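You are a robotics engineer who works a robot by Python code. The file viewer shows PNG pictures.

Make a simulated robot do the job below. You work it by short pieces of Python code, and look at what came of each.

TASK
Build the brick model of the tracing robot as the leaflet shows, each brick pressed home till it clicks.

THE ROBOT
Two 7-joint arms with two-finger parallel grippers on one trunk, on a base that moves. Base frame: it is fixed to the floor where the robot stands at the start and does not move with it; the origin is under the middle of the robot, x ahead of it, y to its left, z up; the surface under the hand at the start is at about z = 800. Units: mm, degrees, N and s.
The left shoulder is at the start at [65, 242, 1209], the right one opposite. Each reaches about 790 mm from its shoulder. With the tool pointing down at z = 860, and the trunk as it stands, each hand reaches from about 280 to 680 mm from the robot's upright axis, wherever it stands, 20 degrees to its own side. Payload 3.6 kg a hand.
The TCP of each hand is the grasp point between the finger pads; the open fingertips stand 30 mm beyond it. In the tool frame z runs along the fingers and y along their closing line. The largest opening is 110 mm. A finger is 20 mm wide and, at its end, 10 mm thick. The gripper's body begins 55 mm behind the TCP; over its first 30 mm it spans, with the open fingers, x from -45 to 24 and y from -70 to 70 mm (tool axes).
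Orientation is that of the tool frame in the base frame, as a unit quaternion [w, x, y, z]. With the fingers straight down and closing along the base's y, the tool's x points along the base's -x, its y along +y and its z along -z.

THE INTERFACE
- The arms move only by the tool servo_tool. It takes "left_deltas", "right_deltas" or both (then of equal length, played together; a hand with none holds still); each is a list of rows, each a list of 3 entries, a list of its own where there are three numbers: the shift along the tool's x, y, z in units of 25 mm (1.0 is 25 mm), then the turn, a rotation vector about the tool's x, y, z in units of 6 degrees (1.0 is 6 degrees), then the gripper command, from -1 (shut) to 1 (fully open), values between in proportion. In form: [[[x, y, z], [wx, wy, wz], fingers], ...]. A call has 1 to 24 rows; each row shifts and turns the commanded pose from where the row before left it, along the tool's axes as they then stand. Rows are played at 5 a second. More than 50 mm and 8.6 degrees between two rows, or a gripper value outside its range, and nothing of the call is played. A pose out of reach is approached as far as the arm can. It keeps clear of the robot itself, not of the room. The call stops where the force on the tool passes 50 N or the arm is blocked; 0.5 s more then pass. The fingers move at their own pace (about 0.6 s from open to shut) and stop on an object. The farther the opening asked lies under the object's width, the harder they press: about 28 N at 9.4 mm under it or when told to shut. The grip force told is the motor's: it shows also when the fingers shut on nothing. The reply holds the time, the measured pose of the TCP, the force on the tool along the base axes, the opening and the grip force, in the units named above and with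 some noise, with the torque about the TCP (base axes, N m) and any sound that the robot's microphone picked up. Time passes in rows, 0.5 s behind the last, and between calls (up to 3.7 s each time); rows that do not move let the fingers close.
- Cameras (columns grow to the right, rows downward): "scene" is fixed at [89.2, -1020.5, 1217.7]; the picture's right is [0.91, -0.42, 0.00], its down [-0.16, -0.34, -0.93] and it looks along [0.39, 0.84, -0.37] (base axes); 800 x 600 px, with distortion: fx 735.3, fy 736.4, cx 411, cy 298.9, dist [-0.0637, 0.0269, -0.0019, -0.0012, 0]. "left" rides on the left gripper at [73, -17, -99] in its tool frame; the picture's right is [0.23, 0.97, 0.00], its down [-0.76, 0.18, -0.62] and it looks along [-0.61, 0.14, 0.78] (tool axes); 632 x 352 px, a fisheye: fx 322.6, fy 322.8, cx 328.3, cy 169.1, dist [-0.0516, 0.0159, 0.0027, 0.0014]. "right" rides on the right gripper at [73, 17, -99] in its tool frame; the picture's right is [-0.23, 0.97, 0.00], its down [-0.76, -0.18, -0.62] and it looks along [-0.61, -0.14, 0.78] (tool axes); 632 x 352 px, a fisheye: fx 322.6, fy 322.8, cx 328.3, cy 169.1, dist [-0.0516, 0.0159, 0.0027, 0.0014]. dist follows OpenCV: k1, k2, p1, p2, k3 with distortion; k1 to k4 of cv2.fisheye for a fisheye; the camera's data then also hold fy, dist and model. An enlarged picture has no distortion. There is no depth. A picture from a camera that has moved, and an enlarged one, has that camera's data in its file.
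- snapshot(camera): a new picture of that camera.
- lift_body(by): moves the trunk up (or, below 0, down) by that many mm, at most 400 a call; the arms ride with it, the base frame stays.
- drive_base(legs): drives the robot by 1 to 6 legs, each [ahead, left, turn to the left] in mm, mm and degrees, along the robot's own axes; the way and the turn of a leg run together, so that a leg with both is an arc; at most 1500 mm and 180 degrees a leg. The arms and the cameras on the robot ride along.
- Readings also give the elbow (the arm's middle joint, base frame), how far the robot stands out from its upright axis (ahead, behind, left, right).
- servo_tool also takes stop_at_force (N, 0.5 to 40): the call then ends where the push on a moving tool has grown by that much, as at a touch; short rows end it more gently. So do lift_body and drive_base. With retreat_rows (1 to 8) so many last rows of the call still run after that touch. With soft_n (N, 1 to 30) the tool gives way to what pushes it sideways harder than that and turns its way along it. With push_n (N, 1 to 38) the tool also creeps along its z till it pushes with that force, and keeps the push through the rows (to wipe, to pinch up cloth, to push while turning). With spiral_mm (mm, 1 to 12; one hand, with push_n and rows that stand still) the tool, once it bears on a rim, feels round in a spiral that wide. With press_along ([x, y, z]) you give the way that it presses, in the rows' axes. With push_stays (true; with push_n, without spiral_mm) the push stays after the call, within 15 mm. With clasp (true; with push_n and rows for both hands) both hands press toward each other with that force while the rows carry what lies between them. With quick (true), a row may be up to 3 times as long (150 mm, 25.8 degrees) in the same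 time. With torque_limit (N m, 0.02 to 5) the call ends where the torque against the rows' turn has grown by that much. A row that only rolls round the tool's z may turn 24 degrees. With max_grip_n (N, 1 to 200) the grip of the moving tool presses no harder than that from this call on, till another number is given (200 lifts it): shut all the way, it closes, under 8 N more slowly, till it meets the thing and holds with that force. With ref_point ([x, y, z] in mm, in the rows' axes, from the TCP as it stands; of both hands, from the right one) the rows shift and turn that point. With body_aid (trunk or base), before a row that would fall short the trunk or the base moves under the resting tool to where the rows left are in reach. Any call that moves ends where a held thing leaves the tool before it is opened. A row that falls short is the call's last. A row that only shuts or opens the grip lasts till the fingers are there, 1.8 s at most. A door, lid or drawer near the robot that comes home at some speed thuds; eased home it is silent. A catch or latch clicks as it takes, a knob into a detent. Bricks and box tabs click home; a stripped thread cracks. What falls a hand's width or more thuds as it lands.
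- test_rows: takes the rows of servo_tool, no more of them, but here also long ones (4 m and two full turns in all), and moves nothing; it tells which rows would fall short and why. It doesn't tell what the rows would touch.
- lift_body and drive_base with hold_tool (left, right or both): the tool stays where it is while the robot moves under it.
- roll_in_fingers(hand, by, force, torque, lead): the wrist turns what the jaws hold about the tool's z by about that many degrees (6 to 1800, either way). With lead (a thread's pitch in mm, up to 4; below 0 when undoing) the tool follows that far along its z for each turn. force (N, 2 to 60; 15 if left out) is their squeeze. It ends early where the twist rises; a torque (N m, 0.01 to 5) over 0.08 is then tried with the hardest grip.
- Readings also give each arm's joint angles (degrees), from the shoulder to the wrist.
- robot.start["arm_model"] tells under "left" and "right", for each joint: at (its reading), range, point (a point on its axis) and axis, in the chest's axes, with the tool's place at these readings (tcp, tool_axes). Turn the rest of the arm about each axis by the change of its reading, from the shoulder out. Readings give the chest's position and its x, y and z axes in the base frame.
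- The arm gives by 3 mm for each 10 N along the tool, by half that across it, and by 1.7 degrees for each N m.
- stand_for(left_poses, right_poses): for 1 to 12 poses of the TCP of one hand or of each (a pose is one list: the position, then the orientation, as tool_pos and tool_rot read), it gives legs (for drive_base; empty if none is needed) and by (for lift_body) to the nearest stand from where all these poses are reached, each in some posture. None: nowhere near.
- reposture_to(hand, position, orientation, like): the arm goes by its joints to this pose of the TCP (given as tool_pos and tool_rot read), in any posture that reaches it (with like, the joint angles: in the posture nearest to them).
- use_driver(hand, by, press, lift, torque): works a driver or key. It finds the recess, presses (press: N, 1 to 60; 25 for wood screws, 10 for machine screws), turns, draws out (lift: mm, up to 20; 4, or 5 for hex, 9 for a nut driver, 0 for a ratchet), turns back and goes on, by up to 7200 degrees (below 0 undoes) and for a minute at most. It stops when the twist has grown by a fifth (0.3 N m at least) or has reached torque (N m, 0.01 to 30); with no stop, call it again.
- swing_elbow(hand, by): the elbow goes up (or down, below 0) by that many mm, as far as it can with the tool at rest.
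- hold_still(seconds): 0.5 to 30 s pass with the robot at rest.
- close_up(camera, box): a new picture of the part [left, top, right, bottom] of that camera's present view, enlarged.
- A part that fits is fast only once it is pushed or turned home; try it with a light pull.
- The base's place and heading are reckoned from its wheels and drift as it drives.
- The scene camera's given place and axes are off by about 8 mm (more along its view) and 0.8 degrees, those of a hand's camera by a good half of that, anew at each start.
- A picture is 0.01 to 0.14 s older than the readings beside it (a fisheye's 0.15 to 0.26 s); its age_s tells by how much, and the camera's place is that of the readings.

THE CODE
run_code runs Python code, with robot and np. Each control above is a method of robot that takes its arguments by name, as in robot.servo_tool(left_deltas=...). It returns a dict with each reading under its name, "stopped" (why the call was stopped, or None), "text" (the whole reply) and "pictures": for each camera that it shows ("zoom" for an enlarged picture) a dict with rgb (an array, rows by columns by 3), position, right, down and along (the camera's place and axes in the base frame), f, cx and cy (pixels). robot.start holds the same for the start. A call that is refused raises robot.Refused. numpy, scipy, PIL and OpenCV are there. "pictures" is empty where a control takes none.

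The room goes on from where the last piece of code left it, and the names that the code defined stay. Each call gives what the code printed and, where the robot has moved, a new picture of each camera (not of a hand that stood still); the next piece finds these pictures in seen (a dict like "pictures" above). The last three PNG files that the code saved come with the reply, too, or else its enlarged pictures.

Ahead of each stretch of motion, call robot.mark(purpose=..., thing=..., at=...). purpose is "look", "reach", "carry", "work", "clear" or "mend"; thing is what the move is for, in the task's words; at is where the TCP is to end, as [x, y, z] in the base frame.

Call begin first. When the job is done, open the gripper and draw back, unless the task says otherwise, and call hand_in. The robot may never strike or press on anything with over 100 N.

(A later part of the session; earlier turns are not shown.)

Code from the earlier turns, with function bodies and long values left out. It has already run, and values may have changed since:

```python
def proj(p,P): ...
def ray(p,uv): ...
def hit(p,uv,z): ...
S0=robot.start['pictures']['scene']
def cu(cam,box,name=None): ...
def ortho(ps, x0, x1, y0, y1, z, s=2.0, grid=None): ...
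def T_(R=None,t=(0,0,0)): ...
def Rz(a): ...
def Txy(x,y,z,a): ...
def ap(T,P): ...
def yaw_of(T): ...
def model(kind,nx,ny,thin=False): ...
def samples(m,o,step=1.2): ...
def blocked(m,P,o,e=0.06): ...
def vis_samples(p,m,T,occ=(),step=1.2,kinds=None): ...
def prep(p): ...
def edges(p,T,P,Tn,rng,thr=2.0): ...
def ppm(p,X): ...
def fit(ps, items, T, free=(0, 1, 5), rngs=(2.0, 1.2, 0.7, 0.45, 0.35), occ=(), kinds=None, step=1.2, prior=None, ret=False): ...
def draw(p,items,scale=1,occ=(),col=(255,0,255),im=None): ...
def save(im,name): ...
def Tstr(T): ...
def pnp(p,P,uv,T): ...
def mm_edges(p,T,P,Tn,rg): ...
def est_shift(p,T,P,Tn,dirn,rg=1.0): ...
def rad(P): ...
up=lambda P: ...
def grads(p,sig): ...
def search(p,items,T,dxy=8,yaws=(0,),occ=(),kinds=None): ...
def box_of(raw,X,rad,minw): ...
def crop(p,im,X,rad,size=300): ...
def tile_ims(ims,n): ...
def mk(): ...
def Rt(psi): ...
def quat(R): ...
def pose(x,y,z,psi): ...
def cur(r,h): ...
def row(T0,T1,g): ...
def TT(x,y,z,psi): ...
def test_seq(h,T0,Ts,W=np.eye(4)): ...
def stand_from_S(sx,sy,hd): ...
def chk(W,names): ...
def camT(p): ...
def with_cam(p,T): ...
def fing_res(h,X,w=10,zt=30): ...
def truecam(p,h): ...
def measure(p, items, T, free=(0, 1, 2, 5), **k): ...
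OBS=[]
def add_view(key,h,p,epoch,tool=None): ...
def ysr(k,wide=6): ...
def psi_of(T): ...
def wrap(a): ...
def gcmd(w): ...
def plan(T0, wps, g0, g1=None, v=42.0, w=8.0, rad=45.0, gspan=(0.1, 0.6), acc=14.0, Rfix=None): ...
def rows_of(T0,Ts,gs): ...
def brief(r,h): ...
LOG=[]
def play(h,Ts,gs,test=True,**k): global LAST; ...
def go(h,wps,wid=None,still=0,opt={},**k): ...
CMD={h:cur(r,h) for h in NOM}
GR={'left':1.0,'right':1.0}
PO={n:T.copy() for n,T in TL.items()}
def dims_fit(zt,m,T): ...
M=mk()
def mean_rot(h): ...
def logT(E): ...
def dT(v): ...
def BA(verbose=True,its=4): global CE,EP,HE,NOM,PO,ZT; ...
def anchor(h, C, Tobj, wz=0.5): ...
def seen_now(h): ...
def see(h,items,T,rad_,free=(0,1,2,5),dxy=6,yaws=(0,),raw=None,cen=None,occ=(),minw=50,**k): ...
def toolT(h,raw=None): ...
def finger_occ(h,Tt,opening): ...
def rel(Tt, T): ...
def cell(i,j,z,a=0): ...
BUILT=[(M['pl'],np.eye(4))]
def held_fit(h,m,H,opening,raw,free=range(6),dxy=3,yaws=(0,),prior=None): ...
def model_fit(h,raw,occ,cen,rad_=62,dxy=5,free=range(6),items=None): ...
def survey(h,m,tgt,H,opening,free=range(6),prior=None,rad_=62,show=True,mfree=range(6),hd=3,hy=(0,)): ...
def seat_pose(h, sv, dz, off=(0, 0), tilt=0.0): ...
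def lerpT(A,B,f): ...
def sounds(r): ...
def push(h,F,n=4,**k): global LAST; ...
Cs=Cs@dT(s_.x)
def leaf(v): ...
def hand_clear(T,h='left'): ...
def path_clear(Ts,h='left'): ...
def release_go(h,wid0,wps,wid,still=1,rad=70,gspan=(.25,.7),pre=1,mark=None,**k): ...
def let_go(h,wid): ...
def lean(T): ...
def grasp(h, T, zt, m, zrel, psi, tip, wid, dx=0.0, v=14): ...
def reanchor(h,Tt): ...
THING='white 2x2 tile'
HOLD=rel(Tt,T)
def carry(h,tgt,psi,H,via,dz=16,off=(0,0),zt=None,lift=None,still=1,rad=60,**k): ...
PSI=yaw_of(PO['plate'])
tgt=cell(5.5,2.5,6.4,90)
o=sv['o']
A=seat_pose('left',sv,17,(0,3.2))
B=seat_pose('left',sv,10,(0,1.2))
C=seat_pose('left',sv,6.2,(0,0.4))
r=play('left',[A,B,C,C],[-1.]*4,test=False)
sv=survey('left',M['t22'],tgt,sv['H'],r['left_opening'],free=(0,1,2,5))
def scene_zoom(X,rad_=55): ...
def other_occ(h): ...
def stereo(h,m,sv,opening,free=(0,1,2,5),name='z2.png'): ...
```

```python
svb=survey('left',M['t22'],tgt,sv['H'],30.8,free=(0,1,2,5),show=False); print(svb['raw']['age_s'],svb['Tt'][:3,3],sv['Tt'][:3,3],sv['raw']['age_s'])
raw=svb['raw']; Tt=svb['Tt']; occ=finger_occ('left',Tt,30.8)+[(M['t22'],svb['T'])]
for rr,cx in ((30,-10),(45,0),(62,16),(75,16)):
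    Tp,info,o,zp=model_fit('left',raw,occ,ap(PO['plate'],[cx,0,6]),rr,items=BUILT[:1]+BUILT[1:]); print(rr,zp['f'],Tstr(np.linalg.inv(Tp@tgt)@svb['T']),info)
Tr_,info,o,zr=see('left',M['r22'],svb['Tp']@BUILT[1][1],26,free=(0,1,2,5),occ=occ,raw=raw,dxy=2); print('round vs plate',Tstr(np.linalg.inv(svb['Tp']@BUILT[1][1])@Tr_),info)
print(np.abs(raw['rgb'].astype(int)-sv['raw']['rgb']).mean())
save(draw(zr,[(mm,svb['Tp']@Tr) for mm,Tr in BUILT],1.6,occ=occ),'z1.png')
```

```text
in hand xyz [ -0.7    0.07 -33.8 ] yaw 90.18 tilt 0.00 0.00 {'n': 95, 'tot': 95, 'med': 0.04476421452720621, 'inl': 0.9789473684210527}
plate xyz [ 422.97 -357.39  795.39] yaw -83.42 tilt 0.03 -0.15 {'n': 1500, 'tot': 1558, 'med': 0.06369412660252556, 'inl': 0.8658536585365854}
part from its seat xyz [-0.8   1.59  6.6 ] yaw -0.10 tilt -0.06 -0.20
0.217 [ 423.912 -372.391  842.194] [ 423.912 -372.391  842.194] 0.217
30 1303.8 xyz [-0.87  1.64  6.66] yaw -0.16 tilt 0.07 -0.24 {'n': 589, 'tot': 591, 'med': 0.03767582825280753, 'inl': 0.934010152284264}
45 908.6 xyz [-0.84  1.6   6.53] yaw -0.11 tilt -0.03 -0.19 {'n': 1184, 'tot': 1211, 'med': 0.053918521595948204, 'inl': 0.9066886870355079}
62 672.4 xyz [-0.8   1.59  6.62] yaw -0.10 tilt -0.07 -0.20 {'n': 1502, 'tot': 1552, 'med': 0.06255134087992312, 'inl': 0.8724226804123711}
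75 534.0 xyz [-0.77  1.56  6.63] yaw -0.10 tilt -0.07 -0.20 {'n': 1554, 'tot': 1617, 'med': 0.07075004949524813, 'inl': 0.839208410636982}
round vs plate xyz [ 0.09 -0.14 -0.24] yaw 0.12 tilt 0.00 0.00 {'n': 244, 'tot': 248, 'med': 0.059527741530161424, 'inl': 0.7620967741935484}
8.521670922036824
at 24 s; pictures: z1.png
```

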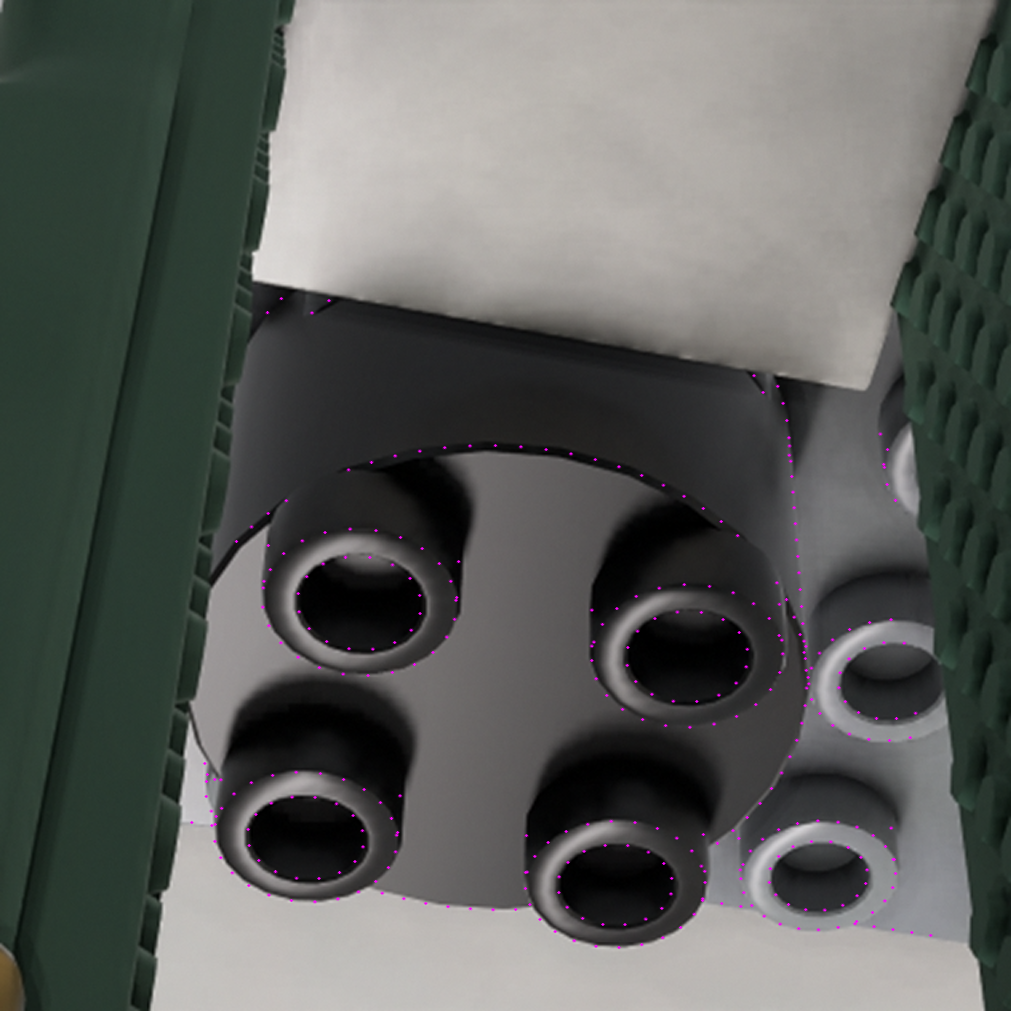

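```python
r=robot.hold_still(seconds=0.5); LAST=r; print(brief(r,'left'))
sv=survey('left',M['t22'],tgt,sv['H'],30.8,free=(0,1,2,5),show=False); sv['CMD']=CMD['left'].copy(); print(sv['Tt'][:3,3])
T2,E=stereo('left',M['t22'],sv,30.8)
```

```text
t=24.0 left pos [423.8, -372.4, 841.9] psi -83.68 lean [ 0.09 -0.24] F [1.1, -0.8, 1.2] Tq [-0.03, 0.04, 0.01] open 30.8 grip 27.9 stop=None {'left_mean force': [0.47, 0.17, 2.04], 'right_mean force': [-0.12, -0.14, 0.12]}
   joints [74.0, -1.4, -93.2, 74.7, 97.9, -97.8, 33.9] elbow [385.5, -90.0, 1087.5]
in hand xyz [ -0.7    0.08 -33.8 ] yaw 90.18 tilt 0.00 0.00 {'n': 95, 'tot': 95, 'med': 0.050063758281587004, 'inl': 0.9789473684210527}
plate xyz [ 423.5  -357.24  797.74] yaw -83.44 tilt 0.10 -0.25 {'n': 1485, 'tot': 1541, 'med': 0.05836583911934214, 'inl': 0.881245944192083}
part from its seat xyz [-1.45  1.4   4.29] yaw -0.07 tilt -0.16 -0.28
[ 423.814 -372.512  842.209]
scene: plate xyz [ 423.06 -359.06  797.5 ] yaw -83.35 tilt 0.00 0.00 {'n': 2202, 'tot': 2284, 'med': 0.05440710194434029, 'inl': 0.8949211908931699}
stereo: part from its seat xyz [-1.51  1.41  4.27] yaw -0.19 tilt -0.16 -0.28 {'n': 140, 'tot': 142, 'med': 0.062042487161621085, 'inl': 0.9577464788732394}
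at 24 s; pictures: scene, z2.png
```

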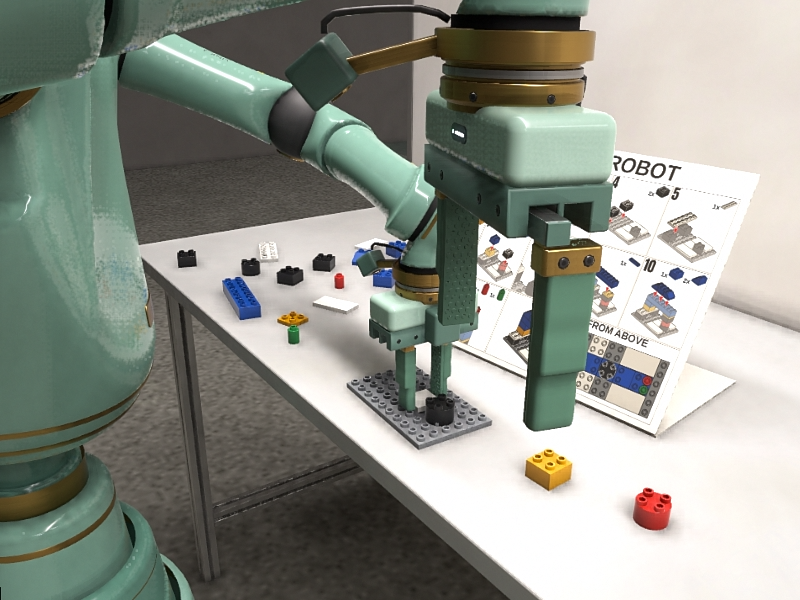

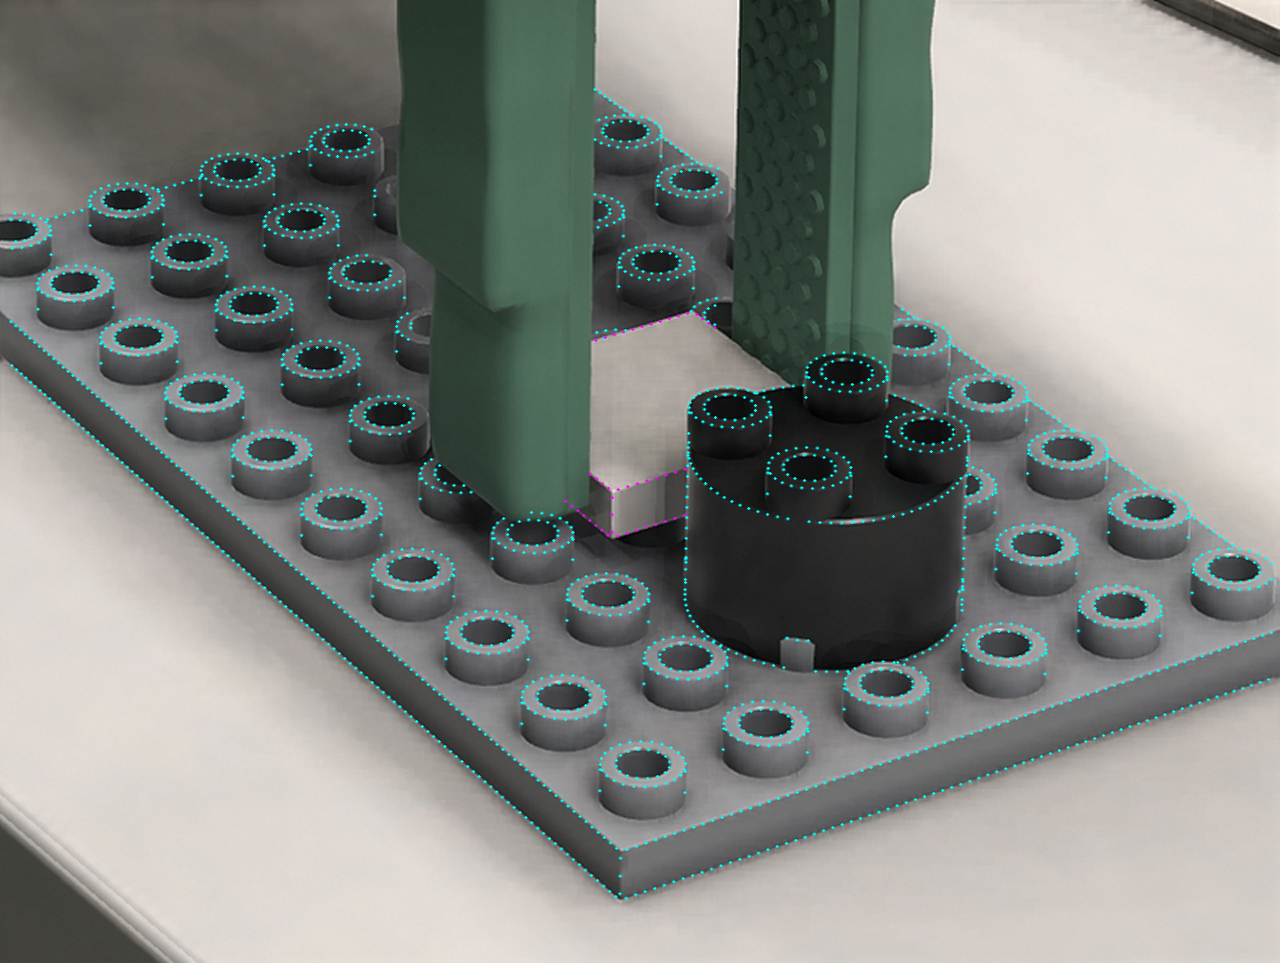

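```python
C=seat_pose('left',sv,5.6,(0,0.1))
r=play('left',[C]*4,[-1.]*4,test=False)
sv=survey('left',M['t22'],tgt,sv['H'],30.8,free=(0,1,2,5),show=False); sv['CMD']=CMD['left'].copy(); print(sv['Tt'][:3,3])
T2,E=stereo('left',M['t22'],sv,30.8)
```

```text
t=24.9 left pos [425.0, -373.7, 843.3] psi -83.76 lean [ 0.01 -0.16] F [0.6, -0.6, -0.1] Tq [0.0, -0.02, -0.05] open 30.8 grip 28.1 stop=None {'left_mean force': [0.16, -0.05, -0.36], 'right_mean force': [0.14, 0.29, -0.27], "left joints allow a turn about the tool's z of": [200.0, -140.0]}
   joints [74.1, -1.7, -93.1, 74.0, 98.1, -97.8, 33.4] elbow [386.6, -88.8, 1084.4]
in hand xyz [ -0.67   0.07 -33.89] yaw 90.19 tilt 0.00 0.00 {'n': 95, 'tot': 95, 'med': 0.05130724106116486, 'inl': 0.968421052631579}
plate xyz [ 423.25 -357.27  798.09] yaw -83.36 tilt 0.05 -0.17 {'n': 1492, 'tot': 1547, 'med': 0.06189590546201611, 'inl': 0.8726567550096962}
part from its seat xyz [0.45 0.11 4.66] yaw -0.06 tilt -0.12 -0.23
[ 425.591 -373.562  843.019]
scene: plate xyz [ 422.95 -359.3   797.58] yaw -83.36 tilt 0.00 0.00 {'n': 2252, 'tot': 2312, 'med': 0.05589252404871106, 'inl': 0.902681660899654}
stereo: part from its seat xyz [0.39 0.21 4.84] yaw -0.25 tilt -0.12 -0.23 {'n': 136, 'tot': 138, 'med': 0.0629447348559241, 'inl': 0.9057971014492754}
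at 25 s; pictures: scene, z2.png
```

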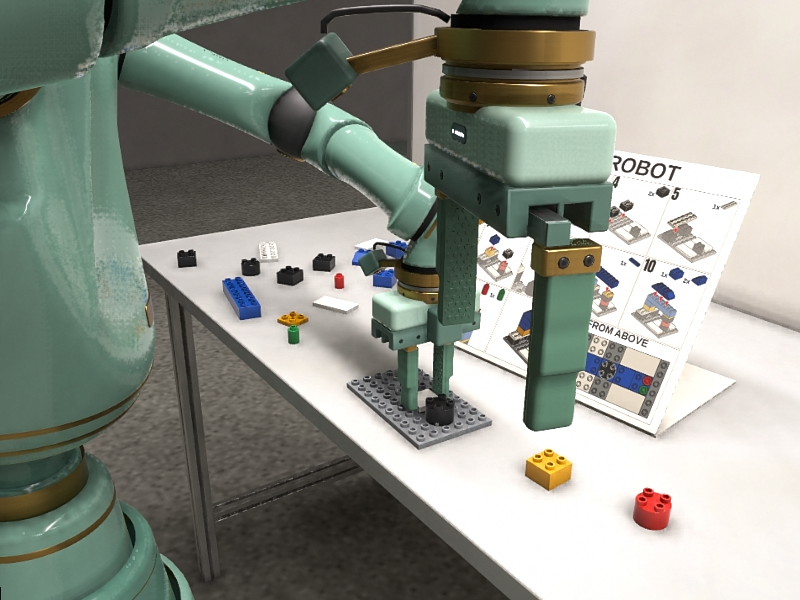

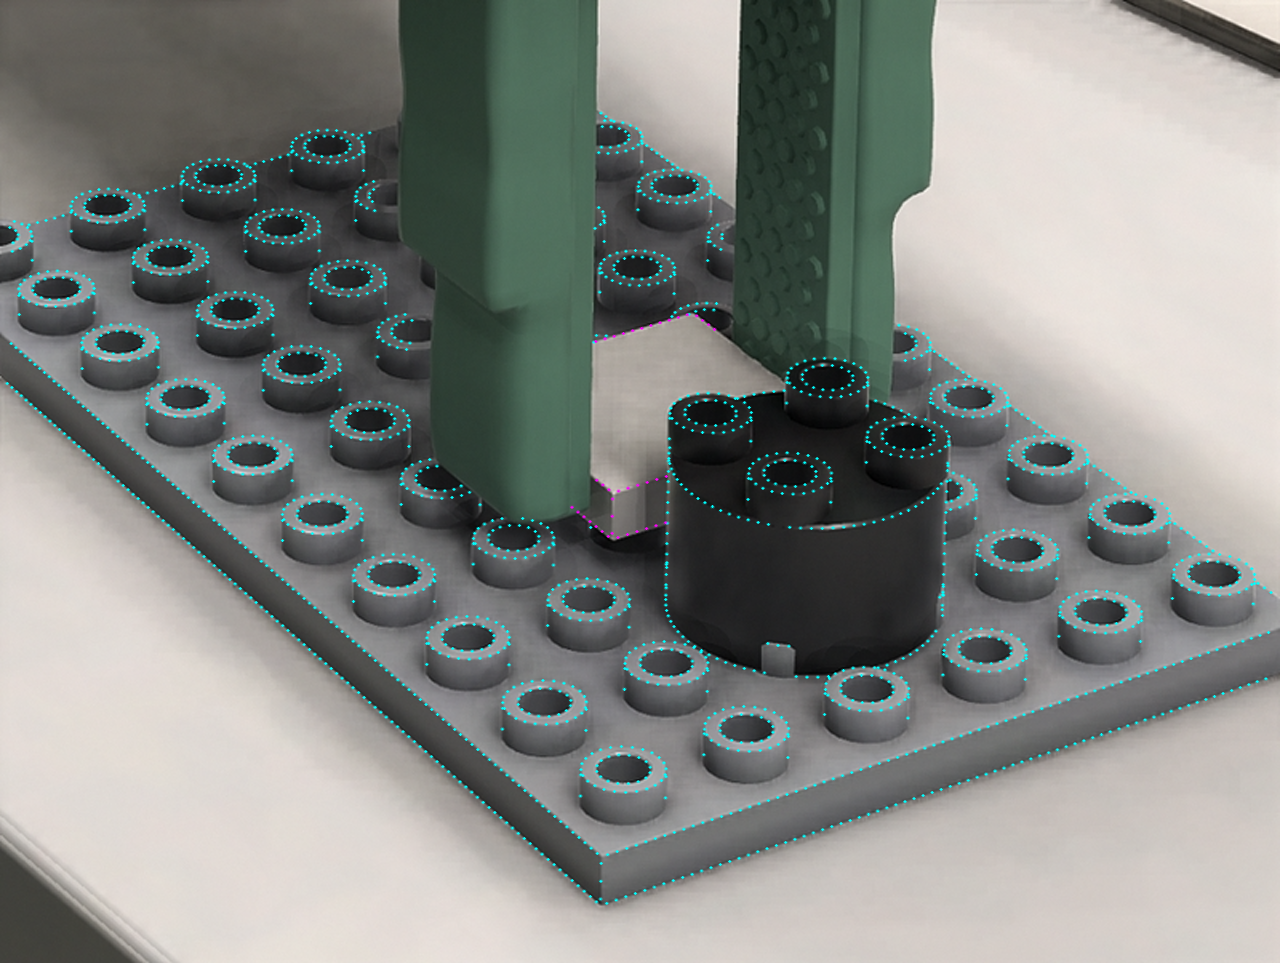

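```python
def press(h,sv,F=14,n=5,dz=None,off=(0,0),**k):
    global LAST
    robot.mark(purpose='work',thing='press the '+THING+' home',at=list(seat_pose(h,sv,0)[:3,3]))
    C=seat_pose(h,sv,sv['E'][2,3] if dz is None else dz,off)
    rows=[row(CMD[h],C,GR[h])]+[[[0,0,0],[0,0,0],GR[h]]]*(n-1); CMD[h]=C
    r=robot.servo_tool(**{h+'_deltas':rows},push_n=F,**k); LAST=r
    LOG.append((h,None,{a:b for a,b in r.items() if a!='pictures'},{})); print(brief(r,h),sounds(r)); return r
r=press('left',sv,14,6)
sv2=survey('left',M['t22'],tgt,sv['H'],30.8,free=(0,1,2,5),show=False); print(sv2['Tt'][:3,3])
T2,E=stereo('left',M['t22'],sv2,30.8)
```

```text
t=26.3 left pos [425.5, -374.3, 841.4] psi -83.76 lean [-0.08 -0.09] F [1.6, 1.7, 13.6] Tq [0.11, 0.06, 0.03] open 30.8 grip 28.1 stop=None {'left_mean force': [1.17, 1.72, 13.91], 'right_mean force': [-0.07, -0.01, 0.05], "left joints allow a turn about the tool's z of": [200.0, -140.0]}
   joints [73.7, -2.1, -93.1, 73.1, 97.7, -97.6, 33.0] elbow [381.5, -94.0, 1083.2] []
in hand xyz [ -0.66   0.08 -33.9 ] yaw 90.19 tilt 0.00 0.00 {'n': 95, 'tot': 95, 'med': 0.052607422019164386, 'inl': 0.9578947368421052}
plate xyz [ 424.36 -360.    797.28] yaw -83.62 tilt -0.03 -0.23 {'n': 1494, 'tot': 1548, 'med': 0.05838431885641423, 'inl': 0.8662790697674418}
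part from its seat xyz [-0.03 -0.07  2.5 ] yaw 0.06 tilt -0.24 -0.20
[ 426.131 -376.494  840.098]
scene: plate xyz [ 423.37 -360.53  797.64] yaw -83.50 tilt 0.00 0.00 {'n': 2192, 'tot': 2287, 'med': 0.049132569061468775, 'inl': 0.8893747267162221}
stereo: part from its seat xyz [-0.07 -0.02  2.59] yaw -0.04 tilt -0.24 -0.19 {'n': 136, 'tot': 138, 'med': 0.06258423219207747, 'inl': 0.9420289855072463}
at 26 s; pictures: scene, z2.png
```

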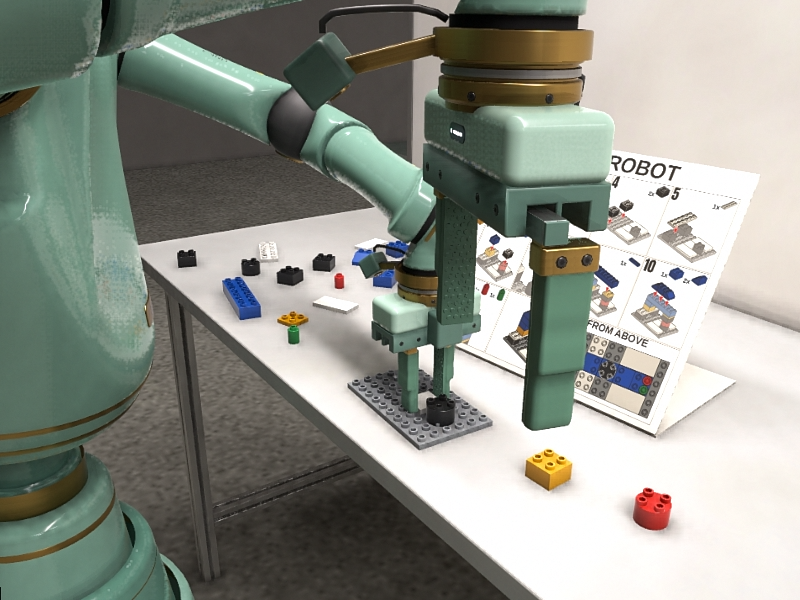

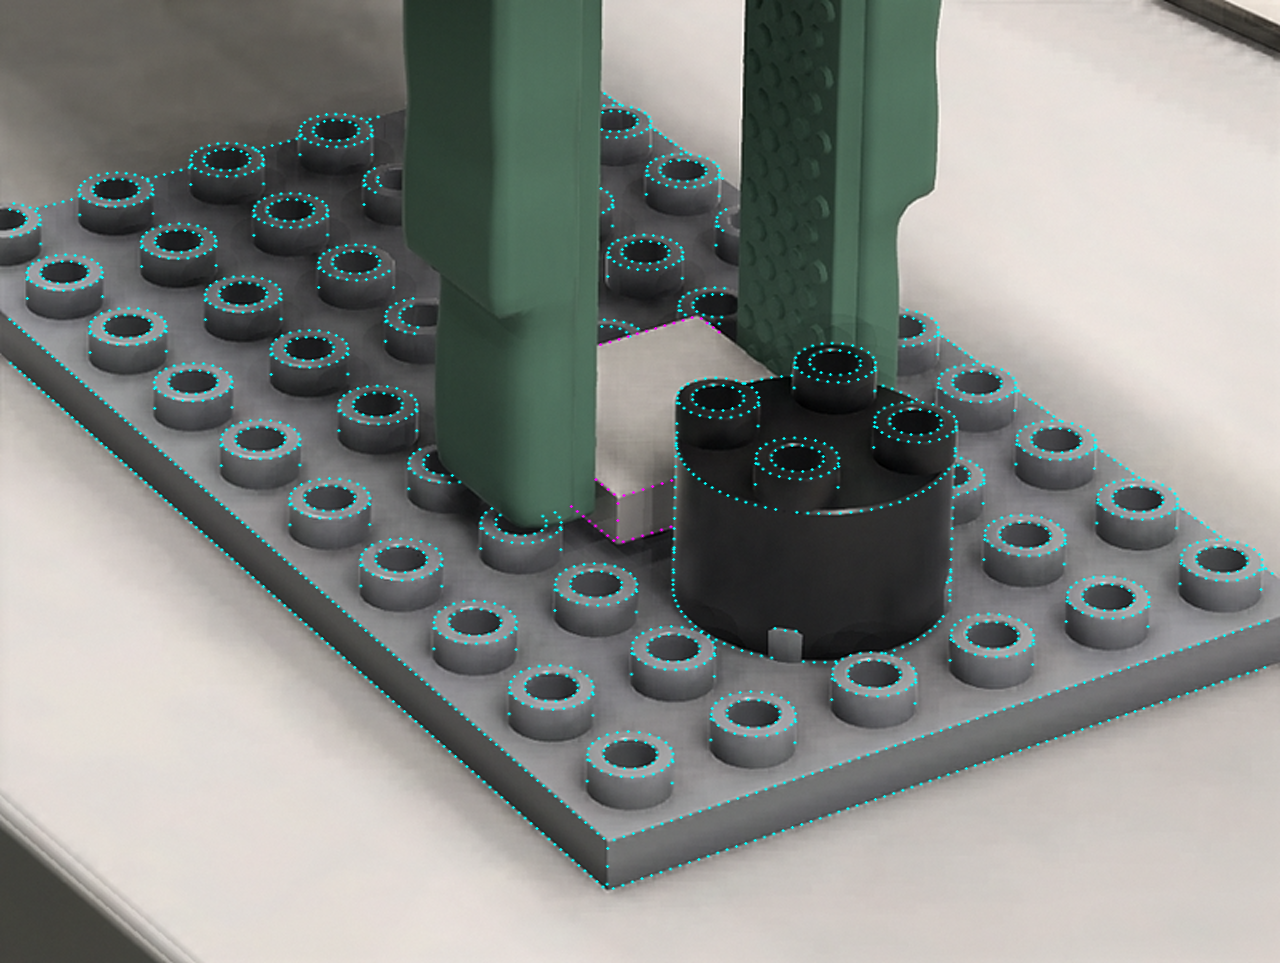

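```python
r=push('left',24,5)
sv2=survey('left',M['t22'],tgt,sv['H'],30.8,free=(0,1,2,5),show=False); print(sv2['Tt'][:3,3])
T2,E=stereo('left',M['t22'],sv2,30.8)
```

```text
t=27.5 left pos [425.5, -374.3, 841.4] psi -83.76 lean [-0.08 -0.09] F [0.6, 2.6, 22.1] Tq [0.19, 0.05, 0.01] open 30.8 grip 27.9 stop=None {'left_mean force': [0.65, 3.63, 22.34], 'right_mean force': [0.05, 0.01, -0.29], "left joints allow a turn about the tool's z of": [200.0, -140.0]}
   joints [73.7, -2.2, -93.0, 72.9, 97.7, -97.7, 32.9] elbow [382.5, -93.9, 1085.1] []
in hand xyz [ -0.66   0.08 -33.91] yaw 90.17 tilt 0.00 0.00 {'n': 95, 'tot': 95, 'med': 0.047597610202348845, 'inl': 0.968421052631579}
plate xyz [ 424.34 -359.99  797.26] yaw -83.62 tilt -0.02 -0.23 {'n': 1489, 'tot': 1549, 'med': 0.06054370936446908, 'inl': 0.8644286636539703}
part from its seat xyz [-0.03 -0.07  2.47] yaw 0.03 tilt -0.24 -0.16
[ 426.113 -376.518  840.039]
scene: plate xyz [ 423.37 -360.54  797.65] yaw -83.50 tilt 0.00 0.00 {'n': 2194, 'tot': 2289, 'med': 0.04893748161007261, 'inl': 0.8929663608562691}
stereo: part from its seat xyz [-0.07 -0.03  2.56] yaw -0.07 tilt -0.24 -0.16 {'n': 136, 'tot': 138, 'med': 0.06299099314015903, 'inl': 0.9565217391304348}
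at 28 s; pictures: scene, z2.png
```

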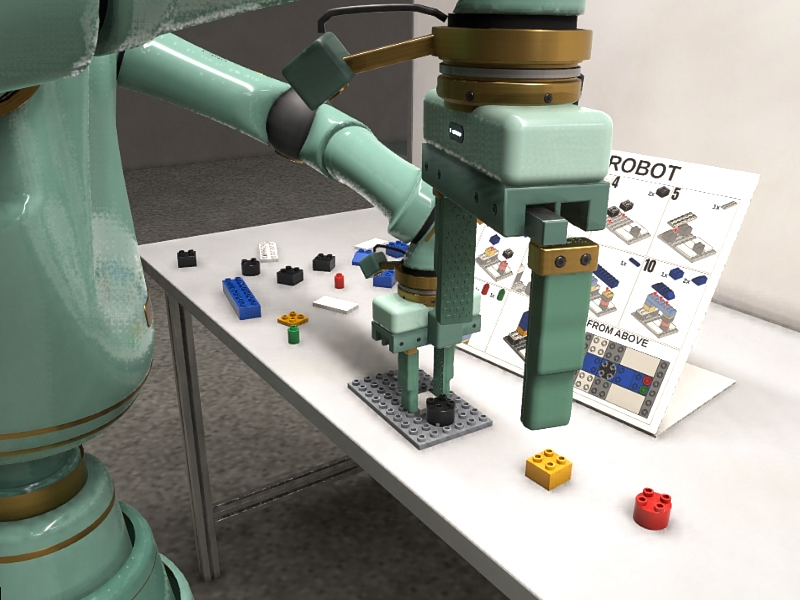

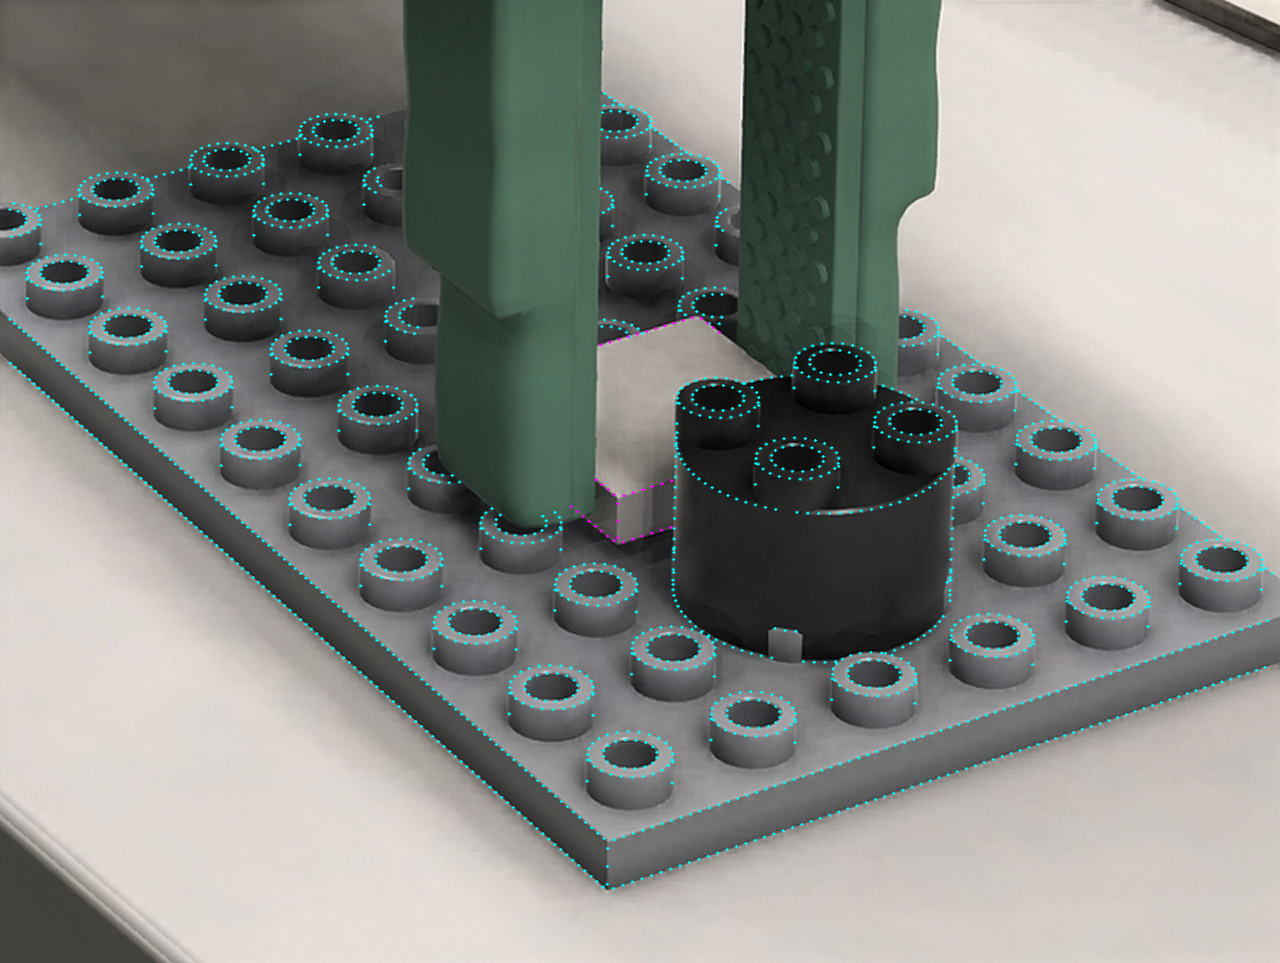

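```python
TIP={'left':31.9,'right':31.9}
PO['plate']=Txy(423.4,-360.3,ZT,-83.5)
reanchor('left',sv2['Tt']); T0=CMD['left'].copy(); print(T0[:3,3])
def up(T,dz,dx=0,dy=0): T=T.copy(); T[:3,3]+=[dx,dy,dz]; return T
robot.mark(purpose='work',thing='press the white 2x2 tile home with the fingertips',at=list(T0[:3,3]+[0,0,2]))
g=gcmd(38)
r=play('left',[T0,up(T0,8),up(T0,14),up(T0,14),up(T0,14)],[g,g,g,g,gcmd(6)],test=False)
def tool_vs_plate(h,opening,cen,extra=()):
    raw=seen_now(h); Tt=toolT(h,raw); Tp,info,o,zp=model_fit(h,raw,finger_occ(h,Tt,opening)+list(extra),cen); return Tt,Tp,info,zp
Tt,Tp,info,zp=tool_vs_plate('left',r['left_opening'],ap(PO['plate']@tgt,[0,0,0]),[(M['t22'],PO['plate']@tgt@Txy(0,0,2.5,0))]); print(Tstr(Tp),info,'tool from seat',ap(np.linalg.inv(Tp@tgt),Tt[:3,3]))
z=cu('scene',[380,360,480,435],'z2.png')
```

```text
[ 426.113 -376.518  840.039]
t=29.6 left pos [424.9, -373.6, 844.9] psi -83.76 lean [-0.08 -0.09] F [-0.8, -0.9, 0.8] Tq [-0.03, -0.03, 0.02] open 5.8 grip 0.6 stop=None {'left_mean force': [-0.18, -0.02, 0.58], 'right_mean force': [0.26, 0.34, -0.02], "left joints allow a turn about the tool's z of": [200.0, -140.0]}
   joints [74.3, -1.7, -93.0, 74.4, 98.4, -98.3, 33.9] elbow [386.9, -92.8, 1086.6]
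xyz [ 419.16 -357.24  797.34] yaw -82.34 tilt 0.64 0.78 {'n': 943, 'tot': 1601, 'med': 0.09267452367446039, 'inl': 0.48594628357276703} tool from seat [ 3.685 -1.151 41.743]
at 30 s; pictures: scene, left, z2.png
```

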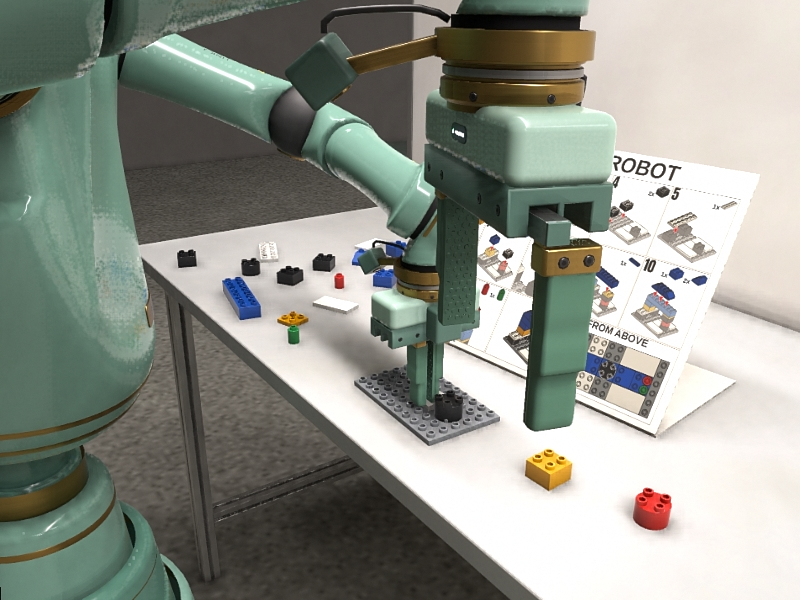

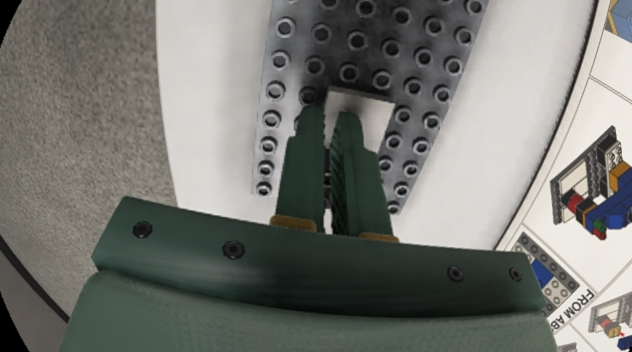

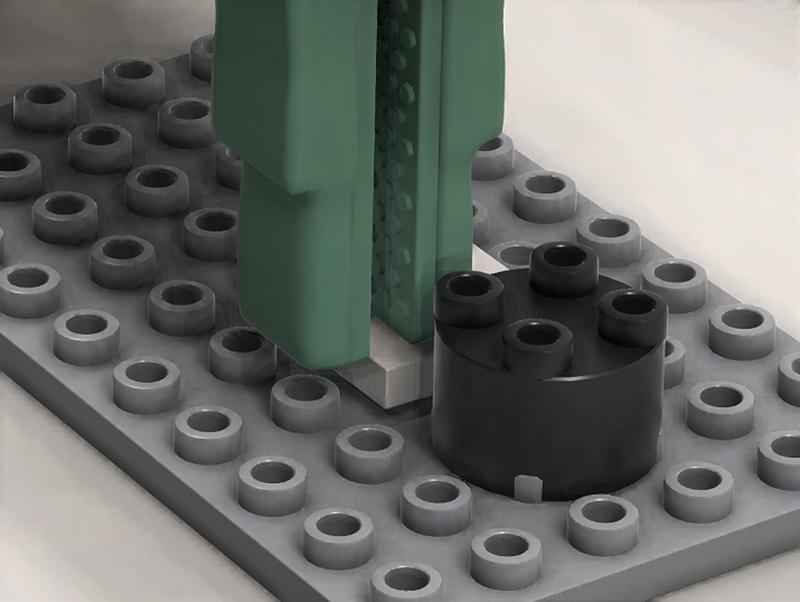

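```python
raw=seen_now('left'); Tt=toolT('left',raw); occ=finger_occ('left',Tt,5.8); G=PO['plate']@Txy(0,12,0,0)
Tp,info,o,zp=see('left',BUILT,G,62,free=range(6),occ=occ+[(M['t22'],G@tgt@Txy(0,0,2.5,0))],dxy=6,yaws=np.arange(-4,4.1,1),raw=raw,cen=ap(G@tgt,[0,0,0])); print(Tstr(Tp),info)
T,info,o,zt=see('left',M['t22'],Tp@tgt@Txy(0,0,2.3,0),26,free=(0,1,2,5),occ=occ,dxy=2,raw=raw); print('tile',Tstr(np.linalg.inv(Tp@tgt)@T),info)
print('tool from seat',ap(np.linalg.inv(Tp@tgt),Tt[:3,3]))
PO['plate']=Txy(Tp[0,3],Tp[1,3],ZT,yaw_of(Tp))
sv=dict(T=T,Tp=Tp,Tt=Tt,tgt=tgt,raw=raw,E=np.linalg.inv(Tp@tgt)@T)
T2,E=stereo('left',M['t22'],sv,5.8)
save(draw(zp,[(mm,Tp@Tr) for mm,Tr in BUILT]+[(M['t22'],T)],1.5,occ=occ),'z1.png')
```

```text
xyz [ 434.47 -354.16  796.66] yaw -82.10 tilt -0.33 0.77 {'n': 1018, 'tot': 1627, 'med': 0.161286908319301, 'inl': 0.37246465888137675}
tile xyz [ 0.27 -1.15  3.5 ] yaw -0.19 tilt 0.00 0.00 {'n': 85, 'tot': 89, 'med': 0.05315034535342014, 'inl': 0.898876404494382}
tool from seat [-11.988  -2.934  42.337]
scene: plate xyz [ 434.34 -356.89  797.74] yaw -82.41 tilt 0.00 0.00 {'n': 2252, 'tot': 2306, 'med': 0.04964919689079955, 'inl': 0.9002601908065915}
stereo: part from its seat xyz [ 0.43 -1.36  3.04] yaw -0.21 tilt 0.00 -0.00 {'n': 111, 'tot': 130, 'med': 0.08652371131607725, 'inl': 0.7307692307692307}
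at 30 s; pictures: z2.png, z1.png
```

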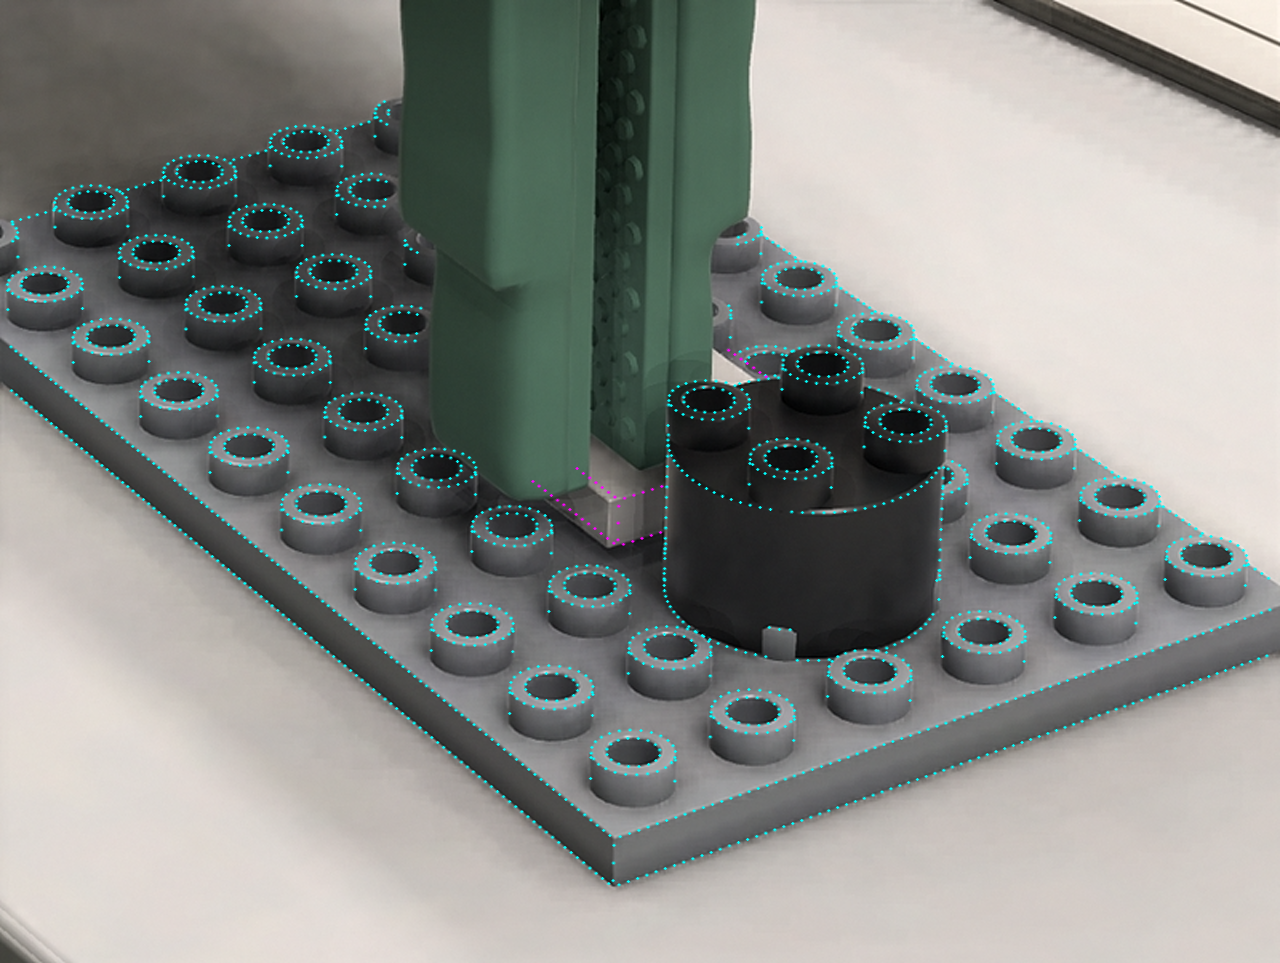

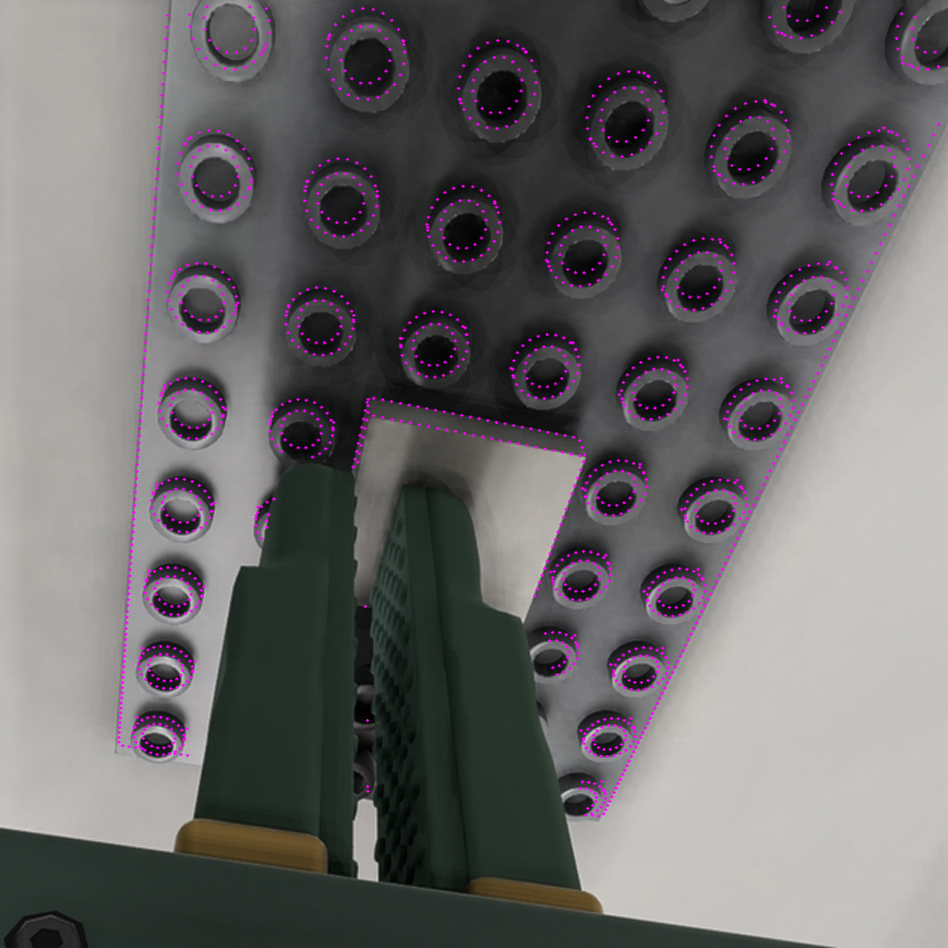

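```python
def see(h,items,T,rad_,free=(0,1,2,5),dxy=6,yaws=(0,),raw=None,cen=None,occ=(),minw=50,good=0.72,**k):
    raw=raw or seen_now(h); c=T[:3,3]+[0,0,8] if cen is None else cen
    z=cu(h,box_of(raw,c,rad_,minw)); zt=truecam(z,h); T00=T
    def sr(T,d,ys):
        # keep the shift local to the middle of the picture
        if isinstance(items,dict): return search(zt,items,T,d,ys,occ=occ)
        O=T_(None,ap(np.linalg.inv(T),c)*[1,1,0]); it=[(dict(h=6,lines=[],circ=[(0,0,-500,1,'x')],cyl=[],poly=[]),np.eye(4))]+[(m,np.linalg.inv(O)@Tr) for m,Tr in items]
        return search(zt,it,T@O,d,ys,occ=occ)@np.linalg.inv(O)
    if dxy: T=sr(T,dxy,yaws); T=sr(T,2,(0,))
    best=measure(zt,items,T,free,rngs=(1.0,.8,.6,.45,.35),occ=occ,**k)
    if best[1]['inl']<good:
        for d in ((1.5,0,0),(-1.5,0,0),(0,1.5,0),(0,-1.5,0),(0,0,2),(0,0,-2)):
            T1=up(T,d[2],d[0],d[1]); T1=sr(T1,2,(0,)) if d[2] else T1
            b=measure(zt,items,T1,free,rngs=(1.0,.8,.6,.45,.35),occ=occ,**k)
            if b[1]['inl']>best[1]['inl']: best=b
            if best[1]['inl']>good: break
    T,info,o=best; o['C']=np.linalg.inv(camT(zt))@T
    return T,info,o,zt
Tp,info,o,zp=see('left',BUILT,G,62,free=range(6),occ=occ+[(M['t22'],G@tgt@Txy(0,0,2.5,0))],dxy=6,yaws=np.arange(-4,4.1,1),raw=raw,cen=ap(G@tgt,[0,0,0])); print(Tstr(Tp),info)
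print('tile',Tstr(np.linalg.inv(Tp@tgt)@T),'tool from seat',ap(np.linalg.inv(Tp@tgt),Tt[:3,3]))
assert info['inl']>.7
PO['plate']=Txy(Tp[0,3],Tp[1,3],ZT,yaw_of(Tp)); reanchor('left',Tt); T0=CMD['left']; c=ap(Tp@tgt,[0,0.5,0]); d=c-Tt[:3,3]
robot.mark(purpose='mend',thing='centre the fingertips over the white 2x2 tile',at=[c[0],c[1],T0[2,3]+3])
r=play('left',[up(T0,4),up(T0,5,d[0]*.3,d[1]*.3),up(T0,4.5,d[0]*.85,d[1]*.85),up(T0,3,d[0],d[1])],[GR['left']]*4,test=False)
robot.mark(purpose='work',thing='press the white 2x2 tile home with the fingertips',at=[c[0],c[1],c[2]+38])
r=push('left',16,6)
z=cu('scene',[390,360,490,435],'z2.png')
```

```text
xyz [ 434.79 -355.18  798.  ] yaw -82.48 tilt 0.02 -0.18 {'n': 1571, 'tot': 1631, 'med': 0.04783976422809755, 'inl': 0.8694052728387492}
tile xyz [ 0.04 -0.03  2.27] yaw 0.19 tilt -0.95 -0.34 tool from seat [-12.85   -1.666  40.906]
t=30.7 left pos [437.1, -371.1, 847.7] psi -83.68 lean [ 0.17 -0.15] F [0.5, -0.1, 0.2] Tq [-0.01, -0.02, -0.01] open 5.5 grip 0.1 stop=None {"left joints allow a turn about the tool's z of": [200.0, -140.0]}
   joints [74.7, -1.3, -92.2, 72.7, 98.9, -98.4, 31.7] elbow [388.2, -87.9, 1088.7]
t=32.1 left pos [438.3, -371.5, 844.3] psi -83.68 lean [-0.24 -0.09] F [0.2, 3.2, 15.9] Tq [0.06, -0.01, 0.01] open 5.5 grip 0.1 stop=None {'left_mean force': [0.53, 1.48, 12.07], 'right_mean force': [-0.12, -0.01, -0.08], "left joints allow a turn about the tool's z of": [200.0, -140.0], 'heard': 'click'}
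   joints [74.0, -1.7, -92.3, 71.6, 97.9, -97.7, 31.0] elbow [385.1, -92.4, 1085.8] ['heard: click']
at 32 s; pictures: scene, left, z2.png
```

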